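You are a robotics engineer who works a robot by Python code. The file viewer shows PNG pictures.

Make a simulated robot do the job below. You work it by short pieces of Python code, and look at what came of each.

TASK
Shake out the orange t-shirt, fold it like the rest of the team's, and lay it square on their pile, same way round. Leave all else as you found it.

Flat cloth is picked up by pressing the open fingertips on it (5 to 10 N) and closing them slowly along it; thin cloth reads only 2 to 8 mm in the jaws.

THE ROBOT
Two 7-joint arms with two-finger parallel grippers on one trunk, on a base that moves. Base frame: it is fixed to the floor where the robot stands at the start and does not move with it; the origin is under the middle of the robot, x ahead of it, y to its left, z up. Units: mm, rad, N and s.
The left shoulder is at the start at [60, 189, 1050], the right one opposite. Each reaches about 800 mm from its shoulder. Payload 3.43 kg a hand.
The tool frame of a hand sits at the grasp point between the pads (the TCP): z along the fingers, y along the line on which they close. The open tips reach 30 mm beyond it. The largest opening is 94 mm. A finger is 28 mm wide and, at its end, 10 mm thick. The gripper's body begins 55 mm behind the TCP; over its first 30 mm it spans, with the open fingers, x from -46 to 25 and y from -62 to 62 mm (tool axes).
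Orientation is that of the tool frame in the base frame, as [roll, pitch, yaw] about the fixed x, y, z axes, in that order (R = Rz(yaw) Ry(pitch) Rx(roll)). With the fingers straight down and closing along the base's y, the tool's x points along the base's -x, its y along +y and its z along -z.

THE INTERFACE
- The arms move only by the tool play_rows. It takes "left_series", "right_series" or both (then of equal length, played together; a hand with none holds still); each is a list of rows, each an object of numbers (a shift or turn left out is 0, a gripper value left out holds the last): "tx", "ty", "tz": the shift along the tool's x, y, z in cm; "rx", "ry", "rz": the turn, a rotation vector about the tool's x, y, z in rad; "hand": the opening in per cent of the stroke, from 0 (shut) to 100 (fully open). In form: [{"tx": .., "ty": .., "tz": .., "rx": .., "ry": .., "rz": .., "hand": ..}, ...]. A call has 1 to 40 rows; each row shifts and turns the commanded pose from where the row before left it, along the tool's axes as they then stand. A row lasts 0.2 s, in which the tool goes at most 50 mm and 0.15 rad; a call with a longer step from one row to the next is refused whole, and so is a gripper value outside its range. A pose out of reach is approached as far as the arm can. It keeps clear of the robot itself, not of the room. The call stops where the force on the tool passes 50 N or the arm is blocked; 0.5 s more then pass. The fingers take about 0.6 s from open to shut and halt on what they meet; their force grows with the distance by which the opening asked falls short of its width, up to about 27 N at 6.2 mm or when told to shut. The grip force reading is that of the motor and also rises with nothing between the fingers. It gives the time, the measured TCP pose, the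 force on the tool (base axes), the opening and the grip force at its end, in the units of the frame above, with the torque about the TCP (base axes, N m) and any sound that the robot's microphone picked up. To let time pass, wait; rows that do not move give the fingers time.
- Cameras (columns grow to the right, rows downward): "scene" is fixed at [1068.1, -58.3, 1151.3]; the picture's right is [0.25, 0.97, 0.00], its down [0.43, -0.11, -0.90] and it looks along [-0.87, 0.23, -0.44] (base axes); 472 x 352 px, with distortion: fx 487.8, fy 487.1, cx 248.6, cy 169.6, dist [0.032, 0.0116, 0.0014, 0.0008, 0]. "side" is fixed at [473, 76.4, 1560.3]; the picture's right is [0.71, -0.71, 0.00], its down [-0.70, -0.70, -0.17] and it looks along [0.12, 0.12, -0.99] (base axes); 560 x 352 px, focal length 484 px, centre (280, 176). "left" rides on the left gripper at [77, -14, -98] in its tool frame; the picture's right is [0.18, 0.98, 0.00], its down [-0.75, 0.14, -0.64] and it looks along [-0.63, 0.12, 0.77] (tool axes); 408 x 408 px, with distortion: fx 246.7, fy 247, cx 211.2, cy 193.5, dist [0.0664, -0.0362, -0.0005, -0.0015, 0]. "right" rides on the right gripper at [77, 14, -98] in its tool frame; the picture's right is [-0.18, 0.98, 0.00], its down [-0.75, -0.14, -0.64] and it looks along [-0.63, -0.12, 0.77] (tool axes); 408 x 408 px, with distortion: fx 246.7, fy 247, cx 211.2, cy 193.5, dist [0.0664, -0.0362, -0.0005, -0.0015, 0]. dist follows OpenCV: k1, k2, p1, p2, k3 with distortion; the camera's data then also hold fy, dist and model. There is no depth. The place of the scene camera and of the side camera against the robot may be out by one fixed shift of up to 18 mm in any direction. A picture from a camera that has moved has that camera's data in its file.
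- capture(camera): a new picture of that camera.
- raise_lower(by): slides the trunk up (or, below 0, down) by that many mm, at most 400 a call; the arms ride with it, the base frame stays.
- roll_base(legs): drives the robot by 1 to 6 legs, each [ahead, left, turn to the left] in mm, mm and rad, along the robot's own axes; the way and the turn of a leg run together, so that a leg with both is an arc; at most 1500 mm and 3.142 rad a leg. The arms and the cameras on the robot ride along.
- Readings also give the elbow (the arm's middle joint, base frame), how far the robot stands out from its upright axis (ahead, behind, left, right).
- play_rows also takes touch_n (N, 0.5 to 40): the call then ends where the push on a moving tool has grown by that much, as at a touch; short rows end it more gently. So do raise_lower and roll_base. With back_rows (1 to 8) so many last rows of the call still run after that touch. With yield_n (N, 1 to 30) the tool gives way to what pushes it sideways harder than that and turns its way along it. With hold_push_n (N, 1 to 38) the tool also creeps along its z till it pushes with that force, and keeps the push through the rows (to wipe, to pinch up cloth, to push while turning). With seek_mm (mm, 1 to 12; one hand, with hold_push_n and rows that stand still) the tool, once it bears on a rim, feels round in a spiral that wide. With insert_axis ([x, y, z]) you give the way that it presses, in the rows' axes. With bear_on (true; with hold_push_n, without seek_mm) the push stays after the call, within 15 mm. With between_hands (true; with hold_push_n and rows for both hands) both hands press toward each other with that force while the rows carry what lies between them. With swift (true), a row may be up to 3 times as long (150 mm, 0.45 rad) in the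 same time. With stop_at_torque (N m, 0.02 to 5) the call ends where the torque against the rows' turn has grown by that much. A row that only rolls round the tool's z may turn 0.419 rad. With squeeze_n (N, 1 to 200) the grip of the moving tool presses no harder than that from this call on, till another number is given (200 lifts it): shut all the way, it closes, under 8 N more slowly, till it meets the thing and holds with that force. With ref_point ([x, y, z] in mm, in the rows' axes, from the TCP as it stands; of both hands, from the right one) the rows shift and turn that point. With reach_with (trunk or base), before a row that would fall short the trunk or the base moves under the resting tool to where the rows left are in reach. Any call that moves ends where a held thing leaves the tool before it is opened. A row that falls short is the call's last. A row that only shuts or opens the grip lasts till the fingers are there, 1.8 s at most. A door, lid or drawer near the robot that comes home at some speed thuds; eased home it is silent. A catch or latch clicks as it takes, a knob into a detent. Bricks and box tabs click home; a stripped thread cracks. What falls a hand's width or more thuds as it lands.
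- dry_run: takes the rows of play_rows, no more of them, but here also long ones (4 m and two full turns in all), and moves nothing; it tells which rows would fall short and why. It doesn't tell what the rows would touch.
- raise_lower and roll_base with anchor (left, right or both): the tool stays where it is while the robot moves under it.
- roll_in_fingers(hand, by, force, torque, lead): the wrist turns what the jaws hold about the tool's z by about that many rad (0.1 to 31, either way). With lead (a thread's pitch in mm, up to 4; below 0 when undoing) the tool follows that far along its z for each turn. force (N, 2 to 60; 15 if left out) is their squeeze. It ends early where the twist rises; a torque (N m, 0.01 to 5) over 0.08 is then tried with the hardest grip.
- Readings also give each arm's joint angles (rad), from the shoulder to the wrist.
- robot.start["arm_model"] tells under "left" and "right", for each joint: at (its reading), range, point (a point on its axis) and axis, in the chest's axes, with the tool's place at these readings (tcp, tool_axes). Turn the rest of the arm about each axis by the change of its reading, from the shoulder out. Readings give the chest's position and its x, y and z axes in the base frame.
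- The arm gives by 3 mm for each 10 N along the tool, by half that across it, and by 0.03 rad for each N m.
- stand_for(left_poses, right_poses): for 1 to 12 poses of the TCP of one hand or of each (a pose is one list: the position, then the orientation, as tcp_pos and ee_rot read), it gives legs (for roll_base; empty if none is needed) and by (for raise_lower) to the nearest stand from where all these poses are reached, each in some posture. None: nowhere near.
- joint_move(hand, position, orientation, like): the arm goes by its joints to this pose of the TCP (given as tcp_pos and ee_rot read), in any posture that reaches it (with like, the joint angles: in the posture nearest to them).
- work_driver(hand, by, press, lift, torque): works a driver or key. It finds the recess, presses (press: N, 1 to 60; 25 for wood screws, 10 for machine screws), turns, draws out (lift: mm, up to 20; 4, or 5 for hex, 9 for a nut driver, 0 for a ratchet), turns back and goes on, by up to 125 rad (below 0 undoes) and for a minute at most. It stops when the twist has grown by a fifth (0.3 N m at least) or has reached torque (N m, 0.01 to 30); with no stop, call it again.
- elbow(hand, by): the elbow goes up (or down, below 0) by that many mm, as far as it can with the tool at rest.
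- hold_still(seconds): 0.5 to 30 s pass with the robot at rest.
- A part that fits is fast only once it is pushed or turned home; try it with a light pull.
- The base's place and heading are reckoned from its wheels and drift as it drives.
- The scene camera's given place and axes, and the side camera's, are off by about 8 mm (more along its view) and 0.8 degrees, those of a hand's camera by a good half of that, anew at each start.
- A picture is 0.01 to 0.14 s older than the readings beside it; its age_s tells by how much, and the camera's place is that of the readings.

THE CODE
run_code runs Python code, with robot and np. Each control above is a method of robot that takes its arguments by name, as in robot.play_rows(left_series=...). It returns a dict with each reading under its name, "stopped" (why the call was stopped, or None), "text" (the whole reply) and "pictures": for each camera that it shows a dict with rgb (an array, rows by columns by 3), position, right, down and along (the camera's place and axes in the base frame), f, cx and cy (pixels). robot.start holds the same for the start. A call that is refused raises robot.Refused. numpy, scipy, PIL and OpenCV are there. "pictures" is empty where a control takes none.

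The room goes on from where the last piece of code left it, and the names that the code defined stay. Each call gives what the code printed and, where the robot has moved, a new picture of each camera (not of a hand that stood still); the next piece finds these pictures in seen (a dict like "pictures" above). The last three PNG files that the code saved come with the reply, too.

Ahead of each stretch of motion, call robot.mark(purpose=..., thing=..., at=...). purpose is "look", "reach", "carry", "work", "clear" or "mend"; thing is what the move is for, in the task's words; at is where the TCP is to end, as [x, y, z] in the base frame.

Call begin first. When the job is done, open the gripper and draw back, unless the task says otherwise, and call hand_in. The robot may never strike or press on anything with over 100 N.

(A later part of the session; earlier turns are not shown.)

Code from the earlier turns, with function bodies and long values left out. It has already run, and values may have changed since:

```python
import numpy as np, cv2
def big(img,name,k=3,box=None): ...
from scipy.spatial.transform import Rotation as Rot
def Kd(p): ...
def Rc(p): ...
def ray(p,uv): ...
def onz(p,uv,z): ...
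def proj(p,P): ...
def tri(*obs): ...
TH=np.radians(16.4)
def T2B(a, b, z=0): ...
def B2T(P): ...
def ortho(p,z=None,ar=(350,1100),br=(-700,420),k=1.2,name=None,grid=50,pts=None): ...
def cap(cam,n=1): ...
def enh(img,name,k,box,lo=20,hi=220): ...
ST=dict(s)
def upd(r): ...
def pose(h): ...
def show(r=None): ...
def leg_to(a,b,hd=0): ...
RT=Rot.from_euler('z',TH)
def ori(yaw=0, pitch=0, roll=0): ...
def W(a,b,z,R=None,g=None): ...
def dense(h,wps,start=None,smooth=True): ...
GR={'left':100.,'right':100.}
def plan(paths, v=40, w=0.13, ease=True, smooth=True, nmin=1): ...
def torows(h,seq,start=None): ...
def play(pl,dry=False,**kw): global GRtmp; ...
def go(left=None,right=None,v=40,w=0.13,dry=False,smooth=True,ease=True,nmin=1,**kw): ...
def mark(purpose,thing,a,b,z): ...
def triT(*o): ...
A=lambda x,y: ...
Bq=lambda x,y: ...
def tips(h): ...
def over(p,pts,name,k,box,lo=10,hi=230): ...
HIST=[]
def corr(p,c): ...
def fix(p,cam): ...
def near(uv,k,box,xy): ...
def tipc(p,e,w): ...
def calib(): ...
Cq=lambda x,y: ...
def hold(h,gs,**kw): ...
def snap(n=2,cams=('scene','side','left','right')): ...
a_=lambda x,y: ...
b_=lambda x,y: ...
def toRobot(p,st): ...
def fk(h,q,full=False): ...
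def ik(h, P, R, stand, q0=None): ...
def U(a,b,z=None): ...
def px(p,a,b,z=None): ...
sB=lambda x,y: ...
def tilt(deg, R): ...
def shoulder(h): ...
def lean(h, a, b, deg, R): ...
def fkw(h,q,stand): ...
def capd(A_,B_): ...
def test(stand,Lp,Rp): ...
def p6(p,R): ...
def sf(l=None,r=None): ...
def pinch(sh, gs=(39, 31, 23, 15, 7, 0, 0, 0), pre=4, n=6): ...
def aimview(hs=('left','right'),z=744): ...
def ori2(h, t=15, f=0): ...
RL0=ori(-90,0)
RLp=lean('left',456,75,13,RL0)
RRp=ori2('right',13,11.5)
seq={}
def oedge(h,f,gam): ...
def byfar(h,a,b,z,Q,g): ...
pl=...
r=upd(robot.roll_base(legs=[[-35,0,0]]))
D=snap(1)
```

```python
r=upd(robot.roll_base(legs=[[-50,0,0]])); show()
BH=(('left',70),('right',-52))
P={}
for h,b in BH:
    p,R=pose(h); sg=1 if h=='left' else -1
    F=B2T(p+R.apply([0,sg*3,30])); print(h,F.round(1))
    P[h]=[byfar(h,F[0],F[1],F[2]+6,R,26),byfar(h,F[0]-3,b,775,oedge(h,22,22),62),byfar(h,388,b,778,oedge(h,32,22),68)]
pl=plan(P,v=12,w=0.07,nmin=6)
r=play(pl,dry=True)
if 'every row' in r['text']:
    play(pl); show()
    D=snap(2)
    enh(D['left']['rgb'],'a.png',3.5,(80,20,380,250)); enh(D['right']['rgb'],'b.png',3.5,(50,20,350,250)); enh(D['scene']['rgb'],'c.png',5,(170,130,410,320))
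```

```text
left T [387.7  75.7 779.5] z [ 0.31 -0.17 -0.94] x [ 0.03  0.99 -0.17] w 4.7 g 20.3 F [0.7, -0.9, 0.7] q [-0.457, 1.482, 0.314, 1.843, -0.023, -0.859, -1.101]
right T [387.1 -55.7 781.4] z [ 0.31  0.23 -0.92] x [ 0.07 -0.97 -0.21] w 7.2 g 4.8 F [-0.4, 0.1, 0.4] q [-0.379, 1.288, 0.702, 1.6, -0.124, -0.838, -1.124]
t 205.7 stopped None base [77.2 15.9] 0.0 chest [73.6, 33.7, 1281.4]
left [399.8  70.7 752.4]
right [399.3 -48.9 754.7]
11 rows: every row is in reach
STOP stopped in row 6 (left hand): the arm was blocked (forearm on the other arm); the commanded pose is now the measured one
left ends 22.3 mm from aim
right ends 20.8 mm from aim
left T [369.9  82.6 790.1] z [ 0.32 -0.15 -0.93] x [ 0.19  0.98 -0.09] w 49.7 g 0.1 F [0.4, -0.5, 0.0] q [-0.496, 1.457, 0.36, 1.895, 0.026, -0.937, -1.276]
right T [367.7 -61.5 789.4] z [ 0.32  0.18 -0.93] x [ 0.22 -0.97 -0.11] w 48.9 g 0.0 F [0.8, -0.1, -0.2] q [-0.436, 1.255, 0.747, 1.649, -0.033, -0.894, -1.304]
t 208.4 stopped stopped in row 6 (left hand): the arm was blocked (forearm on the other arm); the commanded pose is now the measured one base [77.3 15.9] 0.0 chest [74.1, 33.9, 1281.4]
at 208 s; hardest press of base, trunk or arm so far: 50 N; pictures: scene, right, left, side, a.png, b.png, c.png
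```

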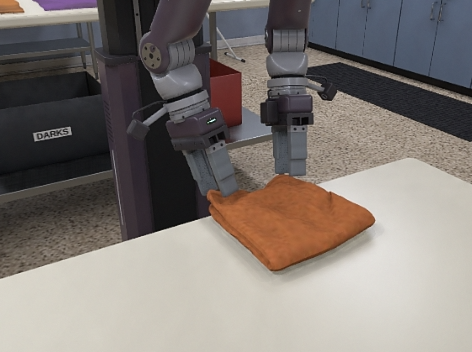

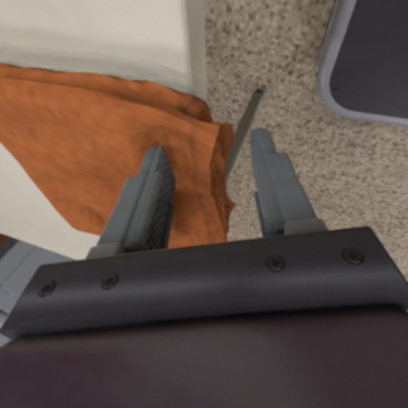

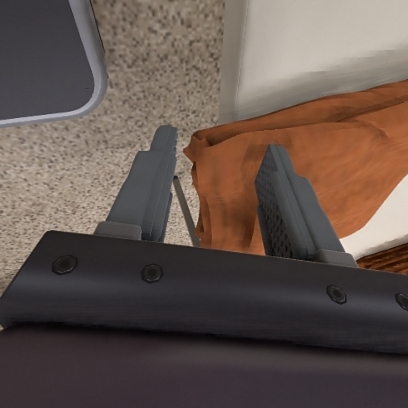

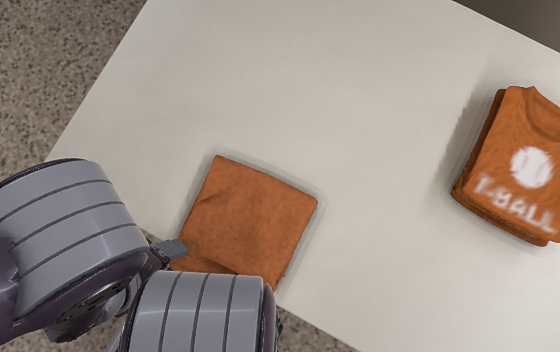

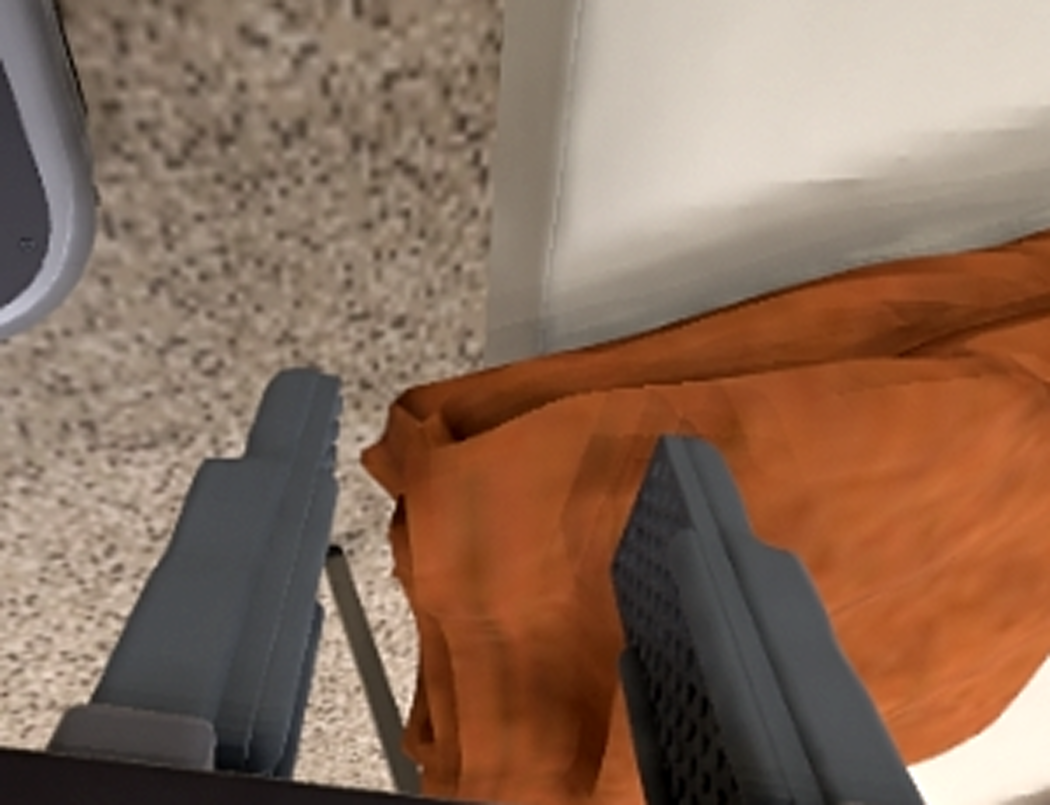

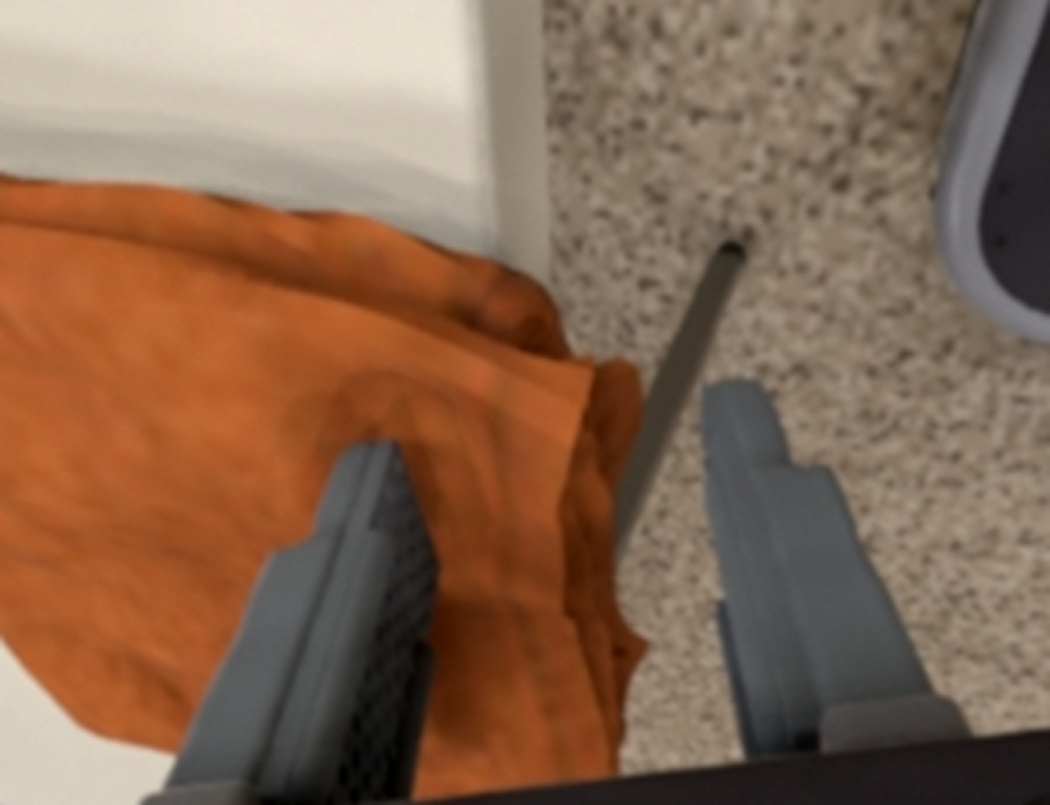

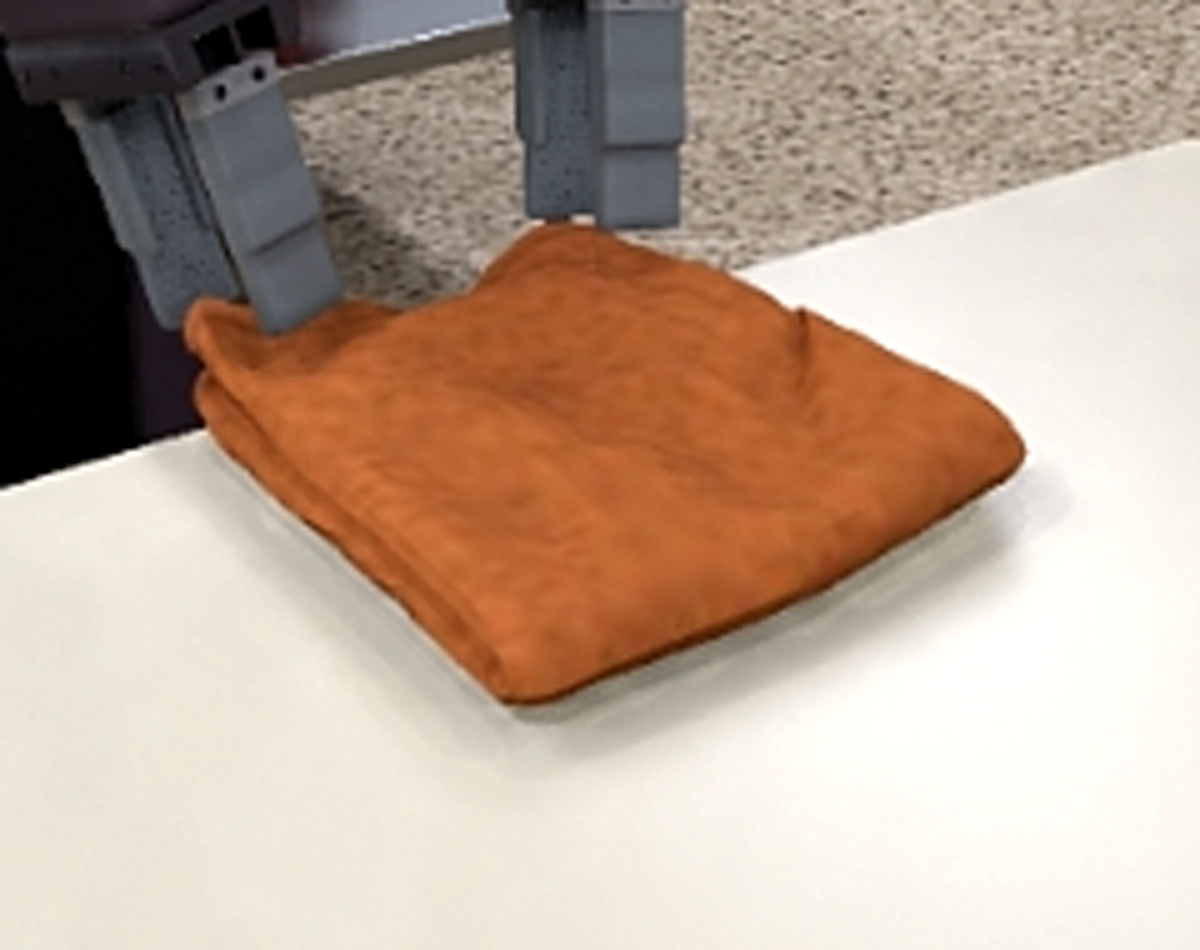

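```python
def stand_now():
    C=B2T(ST['chest position']); ax=np.array(ST['chest axes'][0]); return (C[0],C[1],np.degrees(np.arctan2(ax[1],ax[0])-TH),C[2])
def gap_now(): 
    st=stand_now(); return capd(fkw('left',ST['left_joint angles'],st),fkw('right',ST['right_joint angles'],st)),round(float(np.linalg.norm(np.array(ST['left_elbow'])-ST['right_elbow'])))
print('at contact',gap_now())
GR['left']=ST['left_width']/0.94; GR['right']=ST['right_width']/0.94
mark('mend','arms (make room between the elbows)',370,10,797)
pL,RLc=pose('left'); pR_,RRc=pose('right')
go(left=[(pL+T2B(0,8,7),RLc,60)],right=[(pR_+T2B(0,-8,7),RRc,60)],v=8); print(gap_now())
r=upd(robot.roll_base(legs=[[-130,0,0]],anchor='both')); show(); print(gap_now()); print([l for l in r['text'].split('\n') if not l.startswith(('left_','right_'))])
```

```text
at contact ((6, (1, 1)), 120)
((27, (1, 1)), 140)
left T [369.5  90.8 795.8] z [ 0.32 -0.15 -0.93] x [ 0.19  0.98 -0.09] w 56.3 g 0.1 F [-0.3, 0.0, 0.3] q [-0.269, 1.431, 0.194, 1.676, -0.126, -0.524, -1.365]
right T [368.8 -68.5 794.5] z [ 0.32  0.18 -0.93] x [ 0.22 -0.97 -0.11] w 56.3 g 0.0 F [0.3, -0.8, 0.8] q [-0.225, 1.267, 0.534, 1.457, -0.223, -0.496, -1.326]
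t 213.1 stopped None base [-48.5  12.7] 0.2 chest [-50.9, -2.6, 1281.0]
((36, (6, 6)), 234)
['time: 213.1', 'trunk travel left (down, up): [-855.0, 135.0]', 'robot x, y, heading: [-50.1, -1.5, 0.289]', 'stands out: [470.0, 238.0, 269.0, 267.0]', 'chest position: [-50.9, -2.6, 1281.0]', 'chest axes: [[0.958, 0.2867, -0.0024], [-0.2867, 0.958, 0.0], [0.0023, 0.0007, 1.0]]', 'hardest press of base, trunk or arm so far: 50 N', 'stops so far: 1']
at 213 s; hardest press of base, trunk or arm so far: 50 N; pictures: scene, right, left, side
```

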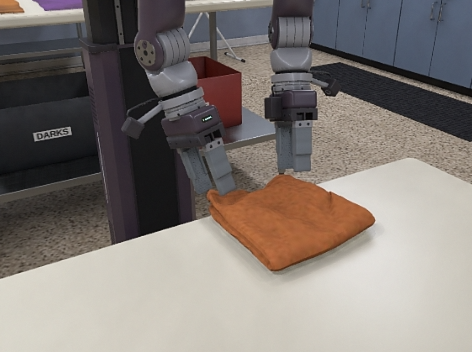

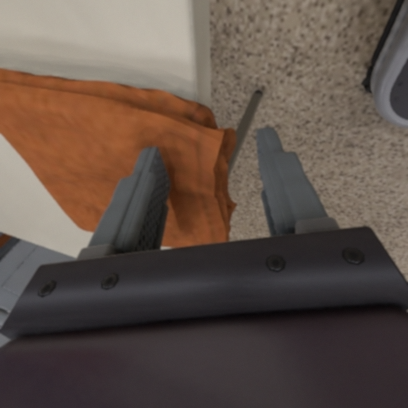

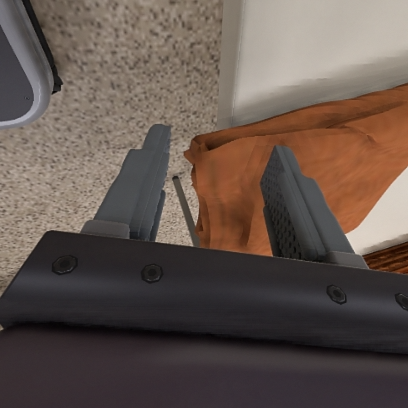

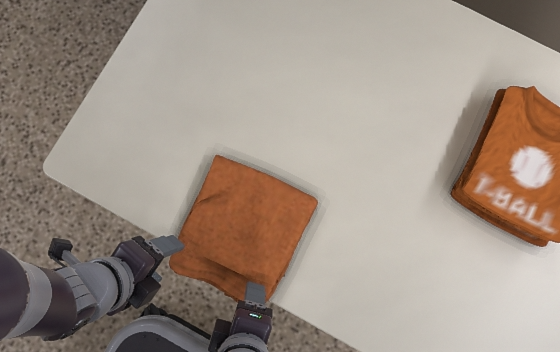

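```python
D=snap(3)
pts=np.vstack([tips('left'),tips('right')])
over(D['side'],pts,'a.png',7,(140,140,330,330))
ortho(D['side'],name='o3.png',ar=(330,620),br=(-130,150),k=3.6,z=755,grid=25)
over(D['scene'],pts,'c.png',6,(180,140,390,290))
```

```text
at 213 s; hardest press of base, trunk or arm so far: 50 N; pictures: a.png, o3.png, c.png
```

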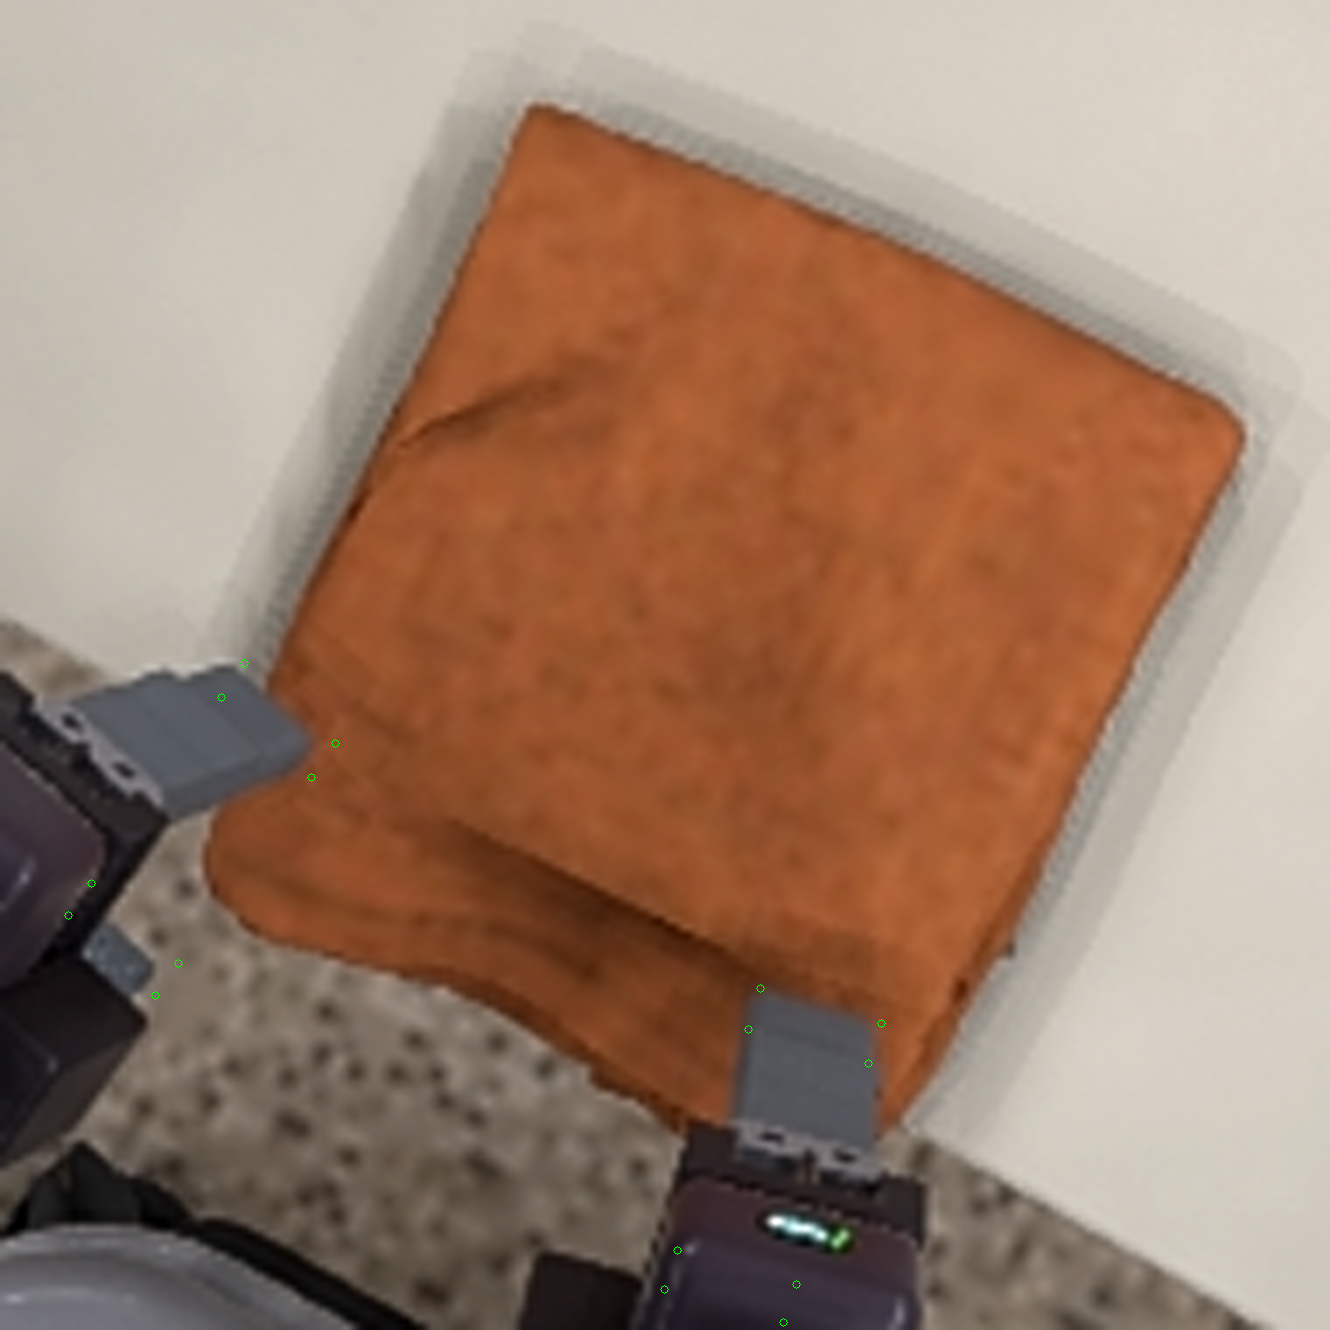

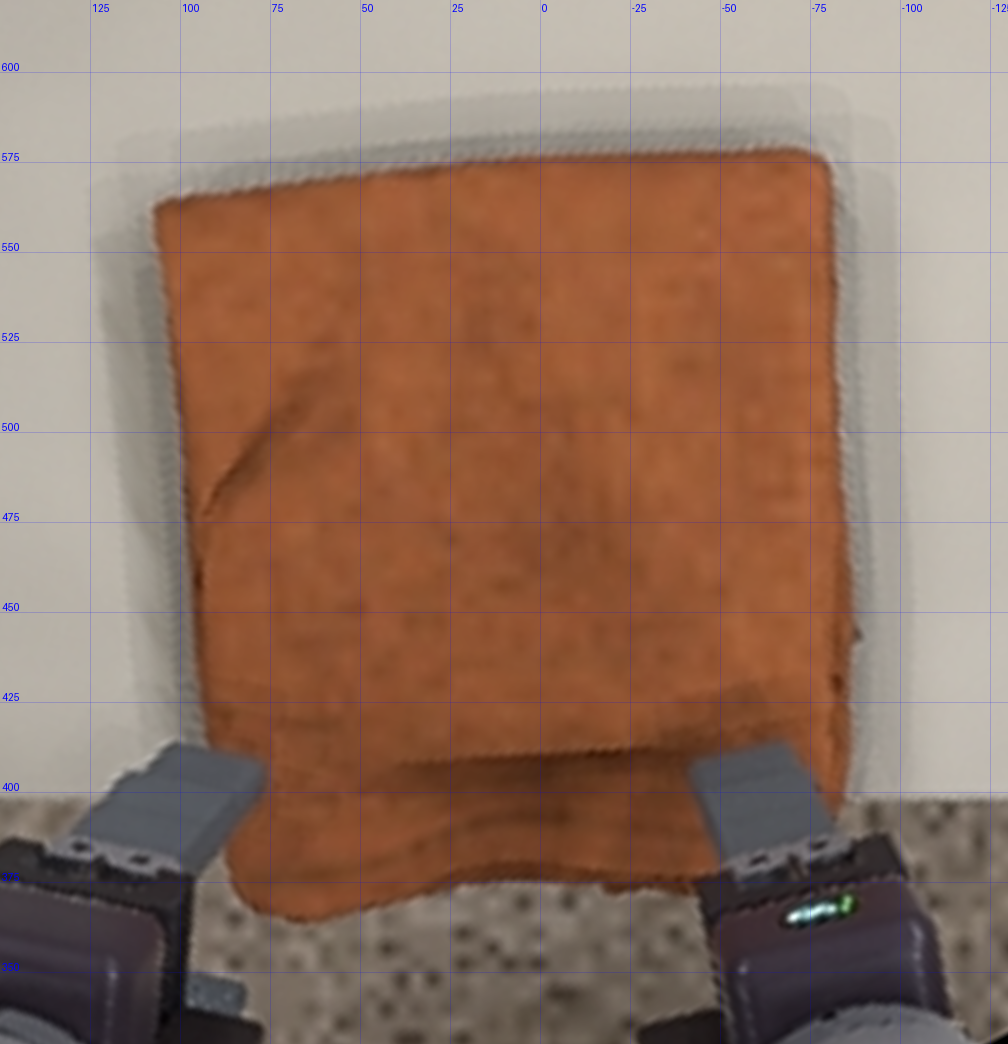

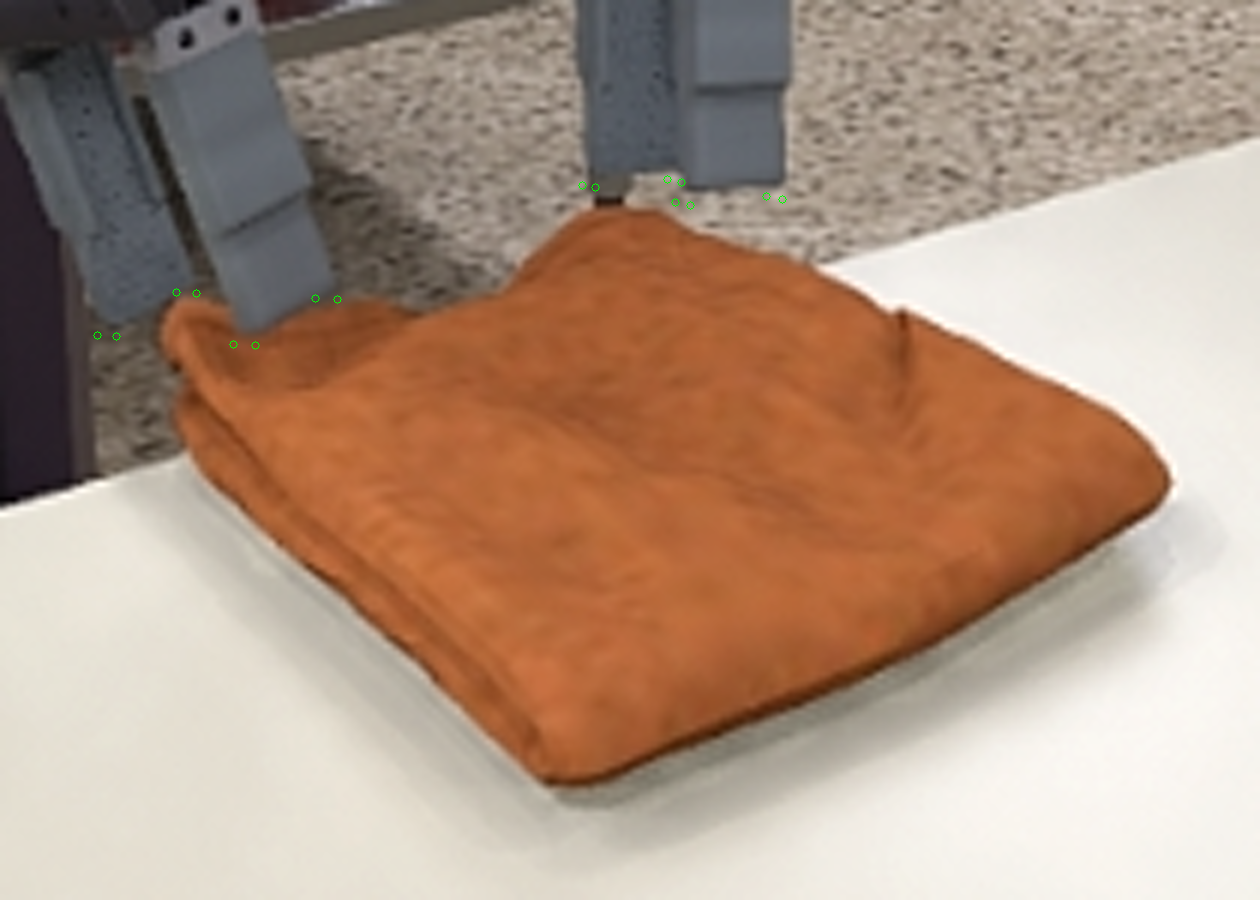

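```python
H=HIST[-2]
la=lambda x,y:(80+x/3.5-.5,20+y/3.5-.5); ra=lambda x,y:(50+x/3.5-.5,20+y/3.5-.5)
print('L neck',triT((H['left'],la(362,458)),(H['right'],ra(650,643))))
print('R neck',triT((H['left'],la(405,745)),(H['right'],ra(640,372))))
enh(D['left']['rgb'],'a.png',7,(140,90,290,255),lo=5,hi=190); enh(D['right']['rgb'],'b.png',7,(140,80,290,255),lo=5,hi=200)
ed=[T2B(a,b,z) for a,z in((398,740),) for b in range(-150,170,20)]
over(D['left'],np.array(ed),'c.png',3,(80,0,408,260))
```

```text
L neck (array([372.6,  49.1, 713.3]), [1.6, 1.6])
R neck (array([377.2, -53.4, 727. ]), [1.5, 1.5])
at 213 s; hardest press of base, trunk or arm so far: 50 N; pictures: a.png, b.png, c.png
```

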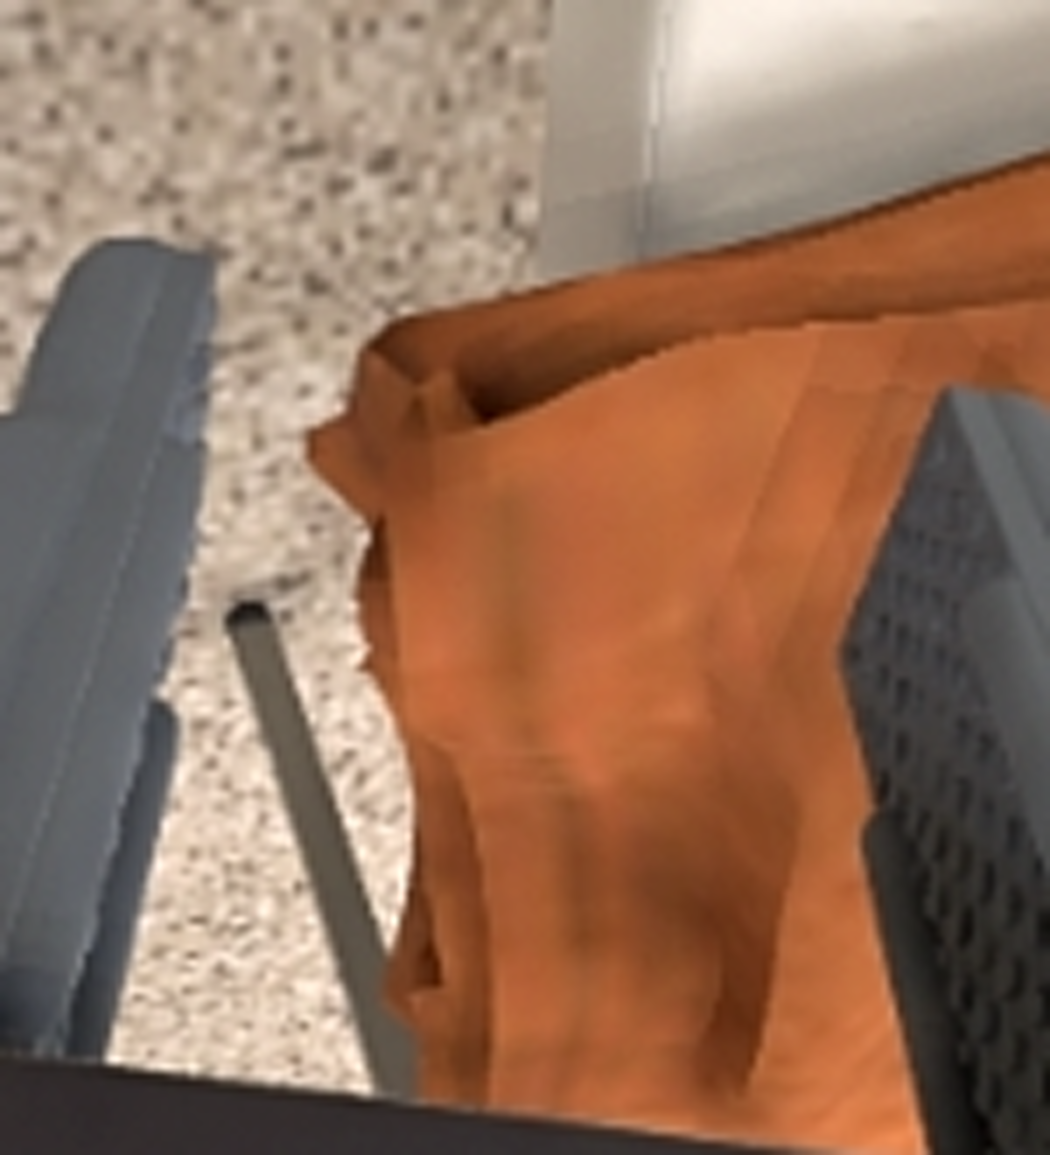

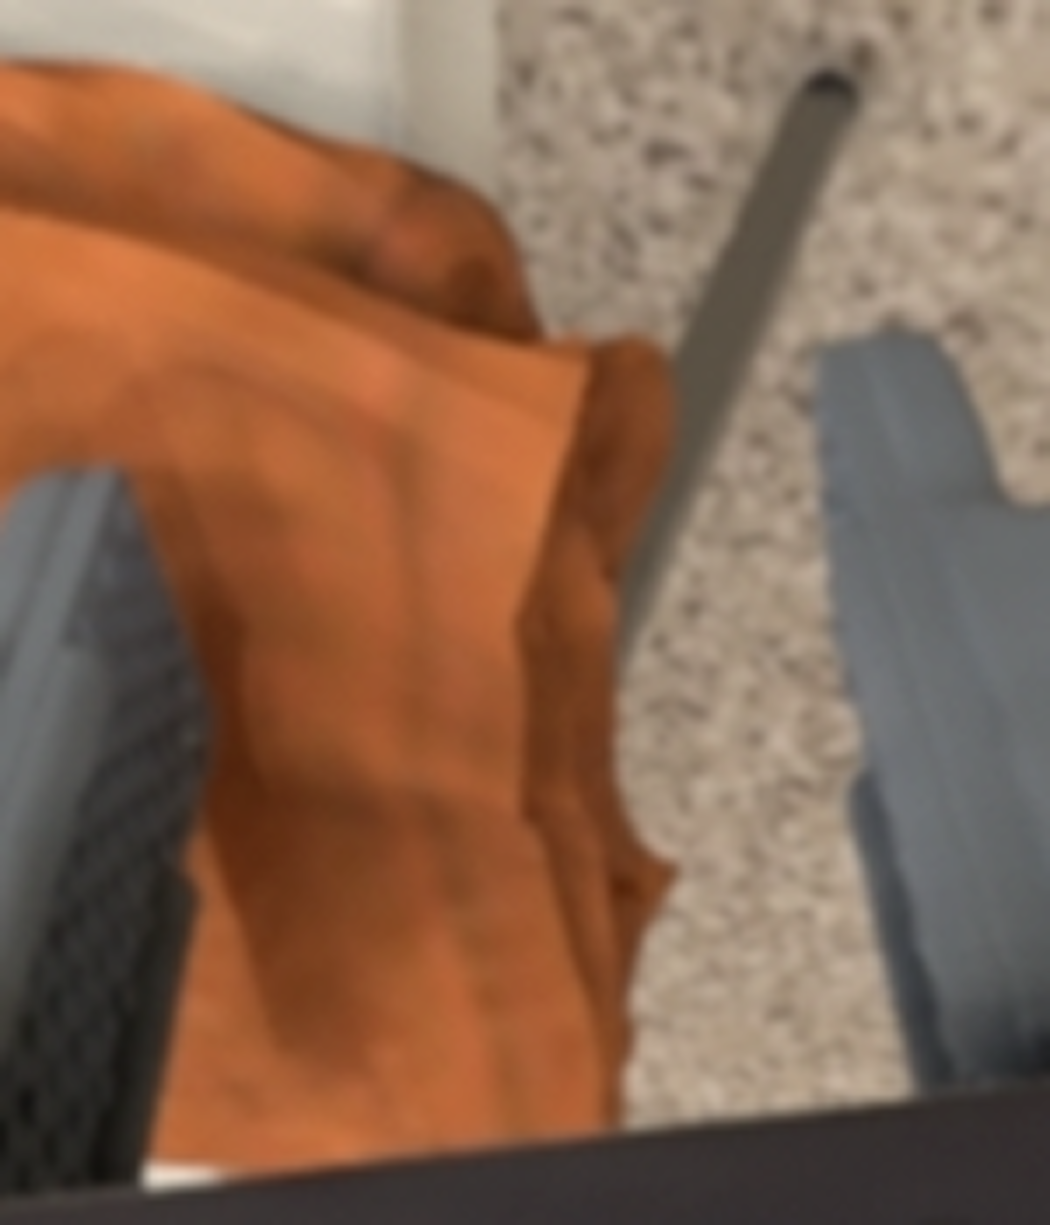

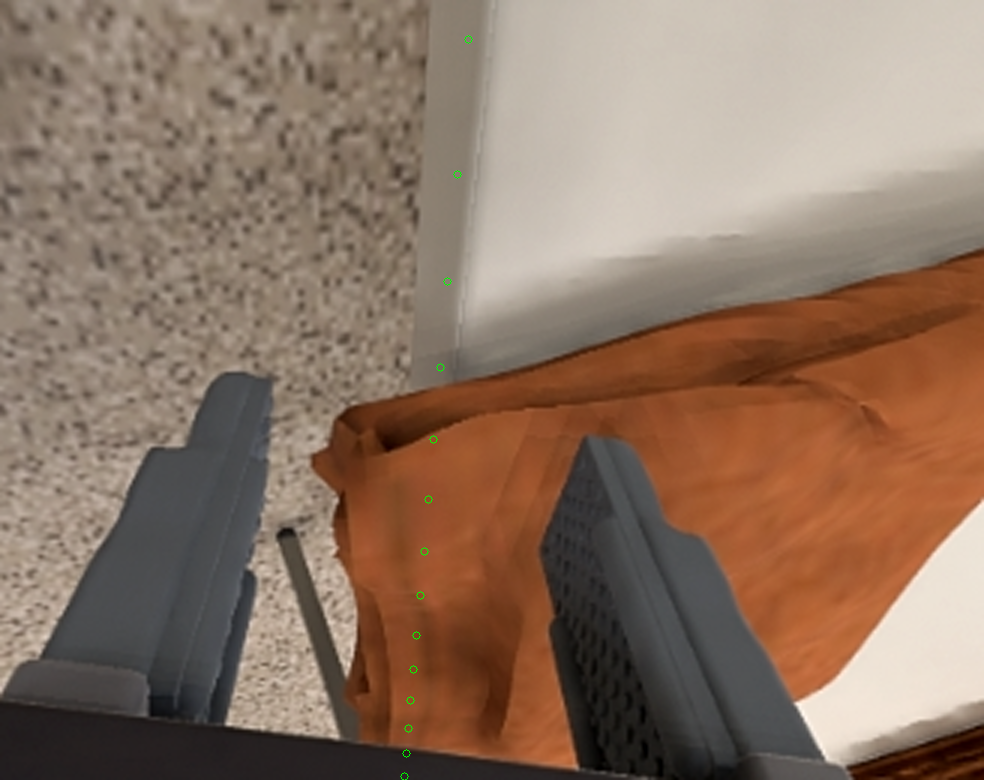

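```python
def bynear(h,a,b,z,Q,g,w=None):
    sg=-1 if h=='left' else 1; w=max(g*0.94,10) if w is None else w
    return (T2B(a,b,z)-Q.apply([0,sg*w/2,30]),Q,g)
def elbowgap(pl,st=None):
    st=st or stand_now(); C=T2B(st[0],st[1],0); Rb=Rot.from_euler('z',TH+np.radians(st[2])); out=[]
    for (p,R,_),(q,Q,_) in zip(pl['left'],pl['right']):
        wl=Rb.inv().apply(p+R.apply([0,0,-205])-C); wr=Rb.inv().apply(q+Q.apply([0,0,-205])-C)
        hl=np.arctan2(188.3-wl[1],wl[0]-59); hr=np.arctan2(wr[1]+189.3,wr[0]-59)
        out.append(round(378-320*(np.sin(hl)+np.sin(hr))))
    return out
QE={h:oedge(h,55,20) for h in('left','right')}
BN={'left':(65,1),'right':(-47,-1)}
P={}
for h,(b,sg) in BN.items():
    P[h]=[bynear(h,340,b+sg*20,735,oedge(h,38,18),80),bynear(h,345,b+sg*17,706,QE[h],100),bynear(h,374,b+sg*7,700,QE[h],100),bynear(h,387,b+sg*2,708,QE[h],96)]
pl=plan(P,v=20,w=0.11)
print(elbowgap(pl)); r=play(pl,dry=True)
if 'every row' in r['text'] and min(elbowgap(pl))>165:
    mark('reach','folded t-shirt (overhanging collar end)',375,10,755)
    play(pl); show(); print(gap_now())
    D=snap(1)
    enh(D['left']['rgb'],'a.png',3.2,(60,20,400,260)); enh(D['right']['rgb'],'b.png',3.2,(20,20,360,260))
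```

```text
[211, 196, 179, 167, 169, 173, 178, 177, 176, 175]
10 rows: every row is in reach
left T [387.9  66.4 762.1] z [ 0.77 -0.28 -0.57] x [0.34 0.94 0.  ] w 90.5 g 0.1 F [0.9, -0.1, -0.1] q [-0.347, 1.751, 0.307, 1.381, -0.002, -1.262, -1.576]
right T [389.1 -48.7 764.7] z [ 0.77  0.28 -0.57] x [ 0.34 -0.94 -0.  ] w 90.0 g 0.0 F [0.9, -1.0, -0.3] q [-0.298, 1.587, 0.653, 1.14, -0.04, -1.197, -1.58]
t 215.9 stopped None base [-48.4  12.7] 0.2 chest [-51.2, -2.9, 1282.2]
((12, (6, 6)), 204)
at 216 s; hardest press of base, trunk or arm so far: 50 N; pictures: scene, right, left, side, a.png, b.png
```

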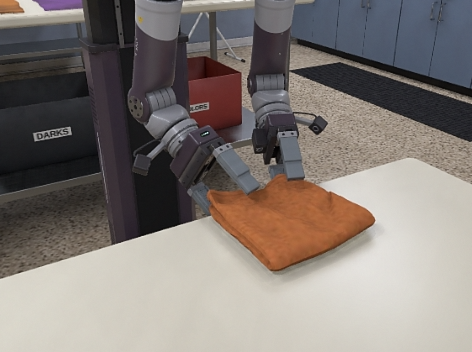

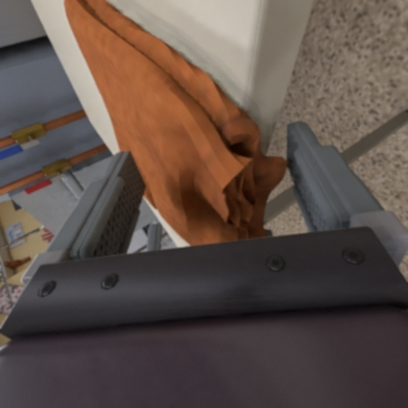

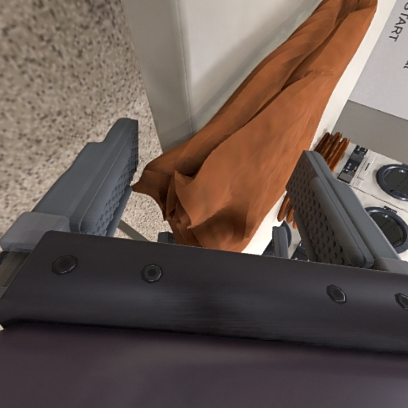

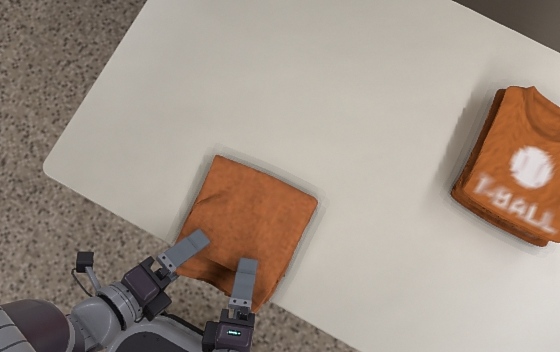

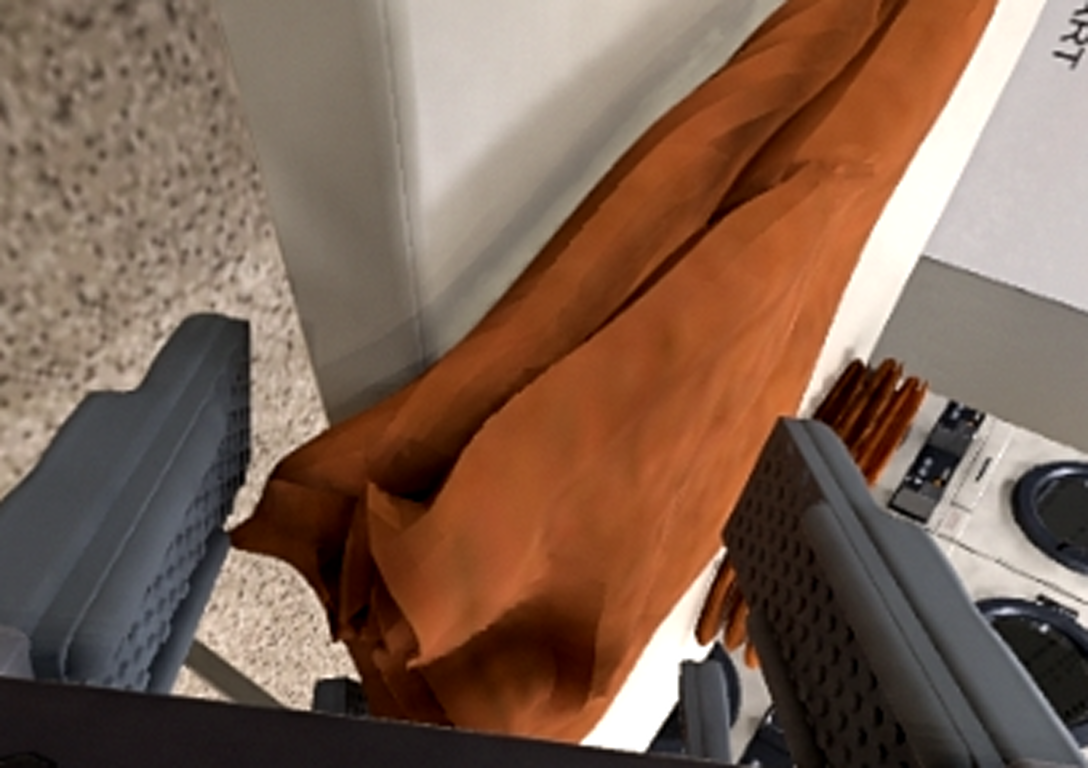

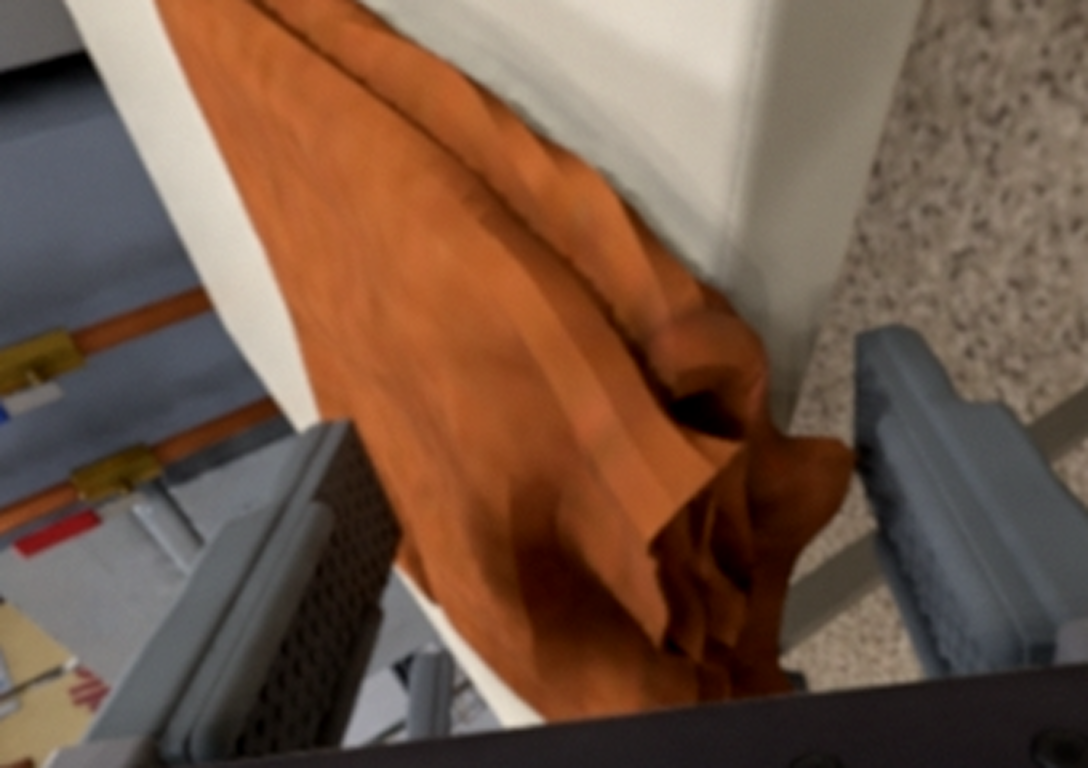

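```python
P={}
for h,(b,sg) in BN.items():
    P[h]=[bynear(h,386,b+sg*3,728,QE[h],72),bynear(h,389,b+sg*2,747,QE[h],48),bynear(h,397,b-sg*1,752,QE[h],38)]
pl=plan(P,v=8,ease=False)
for h,(b,sg) in BN.items():
    pl[h]+=[bynear(h,397,b-sg*1,752,QE[h],g) for g in(28,18,8,0,0,0)]
print(elbowgap(pl)); r=play(pl,dry=True)
if 'every row' in r['text']:
    play(pl); show(); print(gap_now())
    D=snap(1)
    enh(D['left']['rgb'],'a.png',3.2,(60,20,400,260)); enh(D['right']['rgb'],'b.png',3.2,(20,20,360,260)); ortho(D['side'],name='o3.png',ar=(330,620),br=(-130,150),k=3.6,z=755,grid=25)
```

```text
[177, 178, 178, 178, 178, 178, 178, 178, 178, 178]
10 rows: every row is in reach
left T [377.5  72.  773.1] z [ 0.77 -0.28 -0.58] x [ 0.34  0.94 -0.01] w 7.8 g 11.7 F [0.5, 0.2, 1.1] q [-0.333, 1.698, 0.344, 1.445, -0.017, -1.299, -1.571]
right T [377.1 -54.2 772.9] z [ 0.77  0.28 -0.58] x [ 0.35 -0.94  0.  ] w 8.3 g 4.3 F [0.0, -0.4, 0.4] q [-0.286, 1.546, 0.693, 1.189, -0.052, -1.243, -1.59]
t 223.1 stopped None base [-48.4  12.7] 0.2 chest [-51.2, -2.9, 1282.2]
((24, (6, 6)), 210)
at 223 s; hardest press of base, trunk or arm so far: 50 N; pictures: scene, right, left, side, a.png, b.png, o3.png
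```

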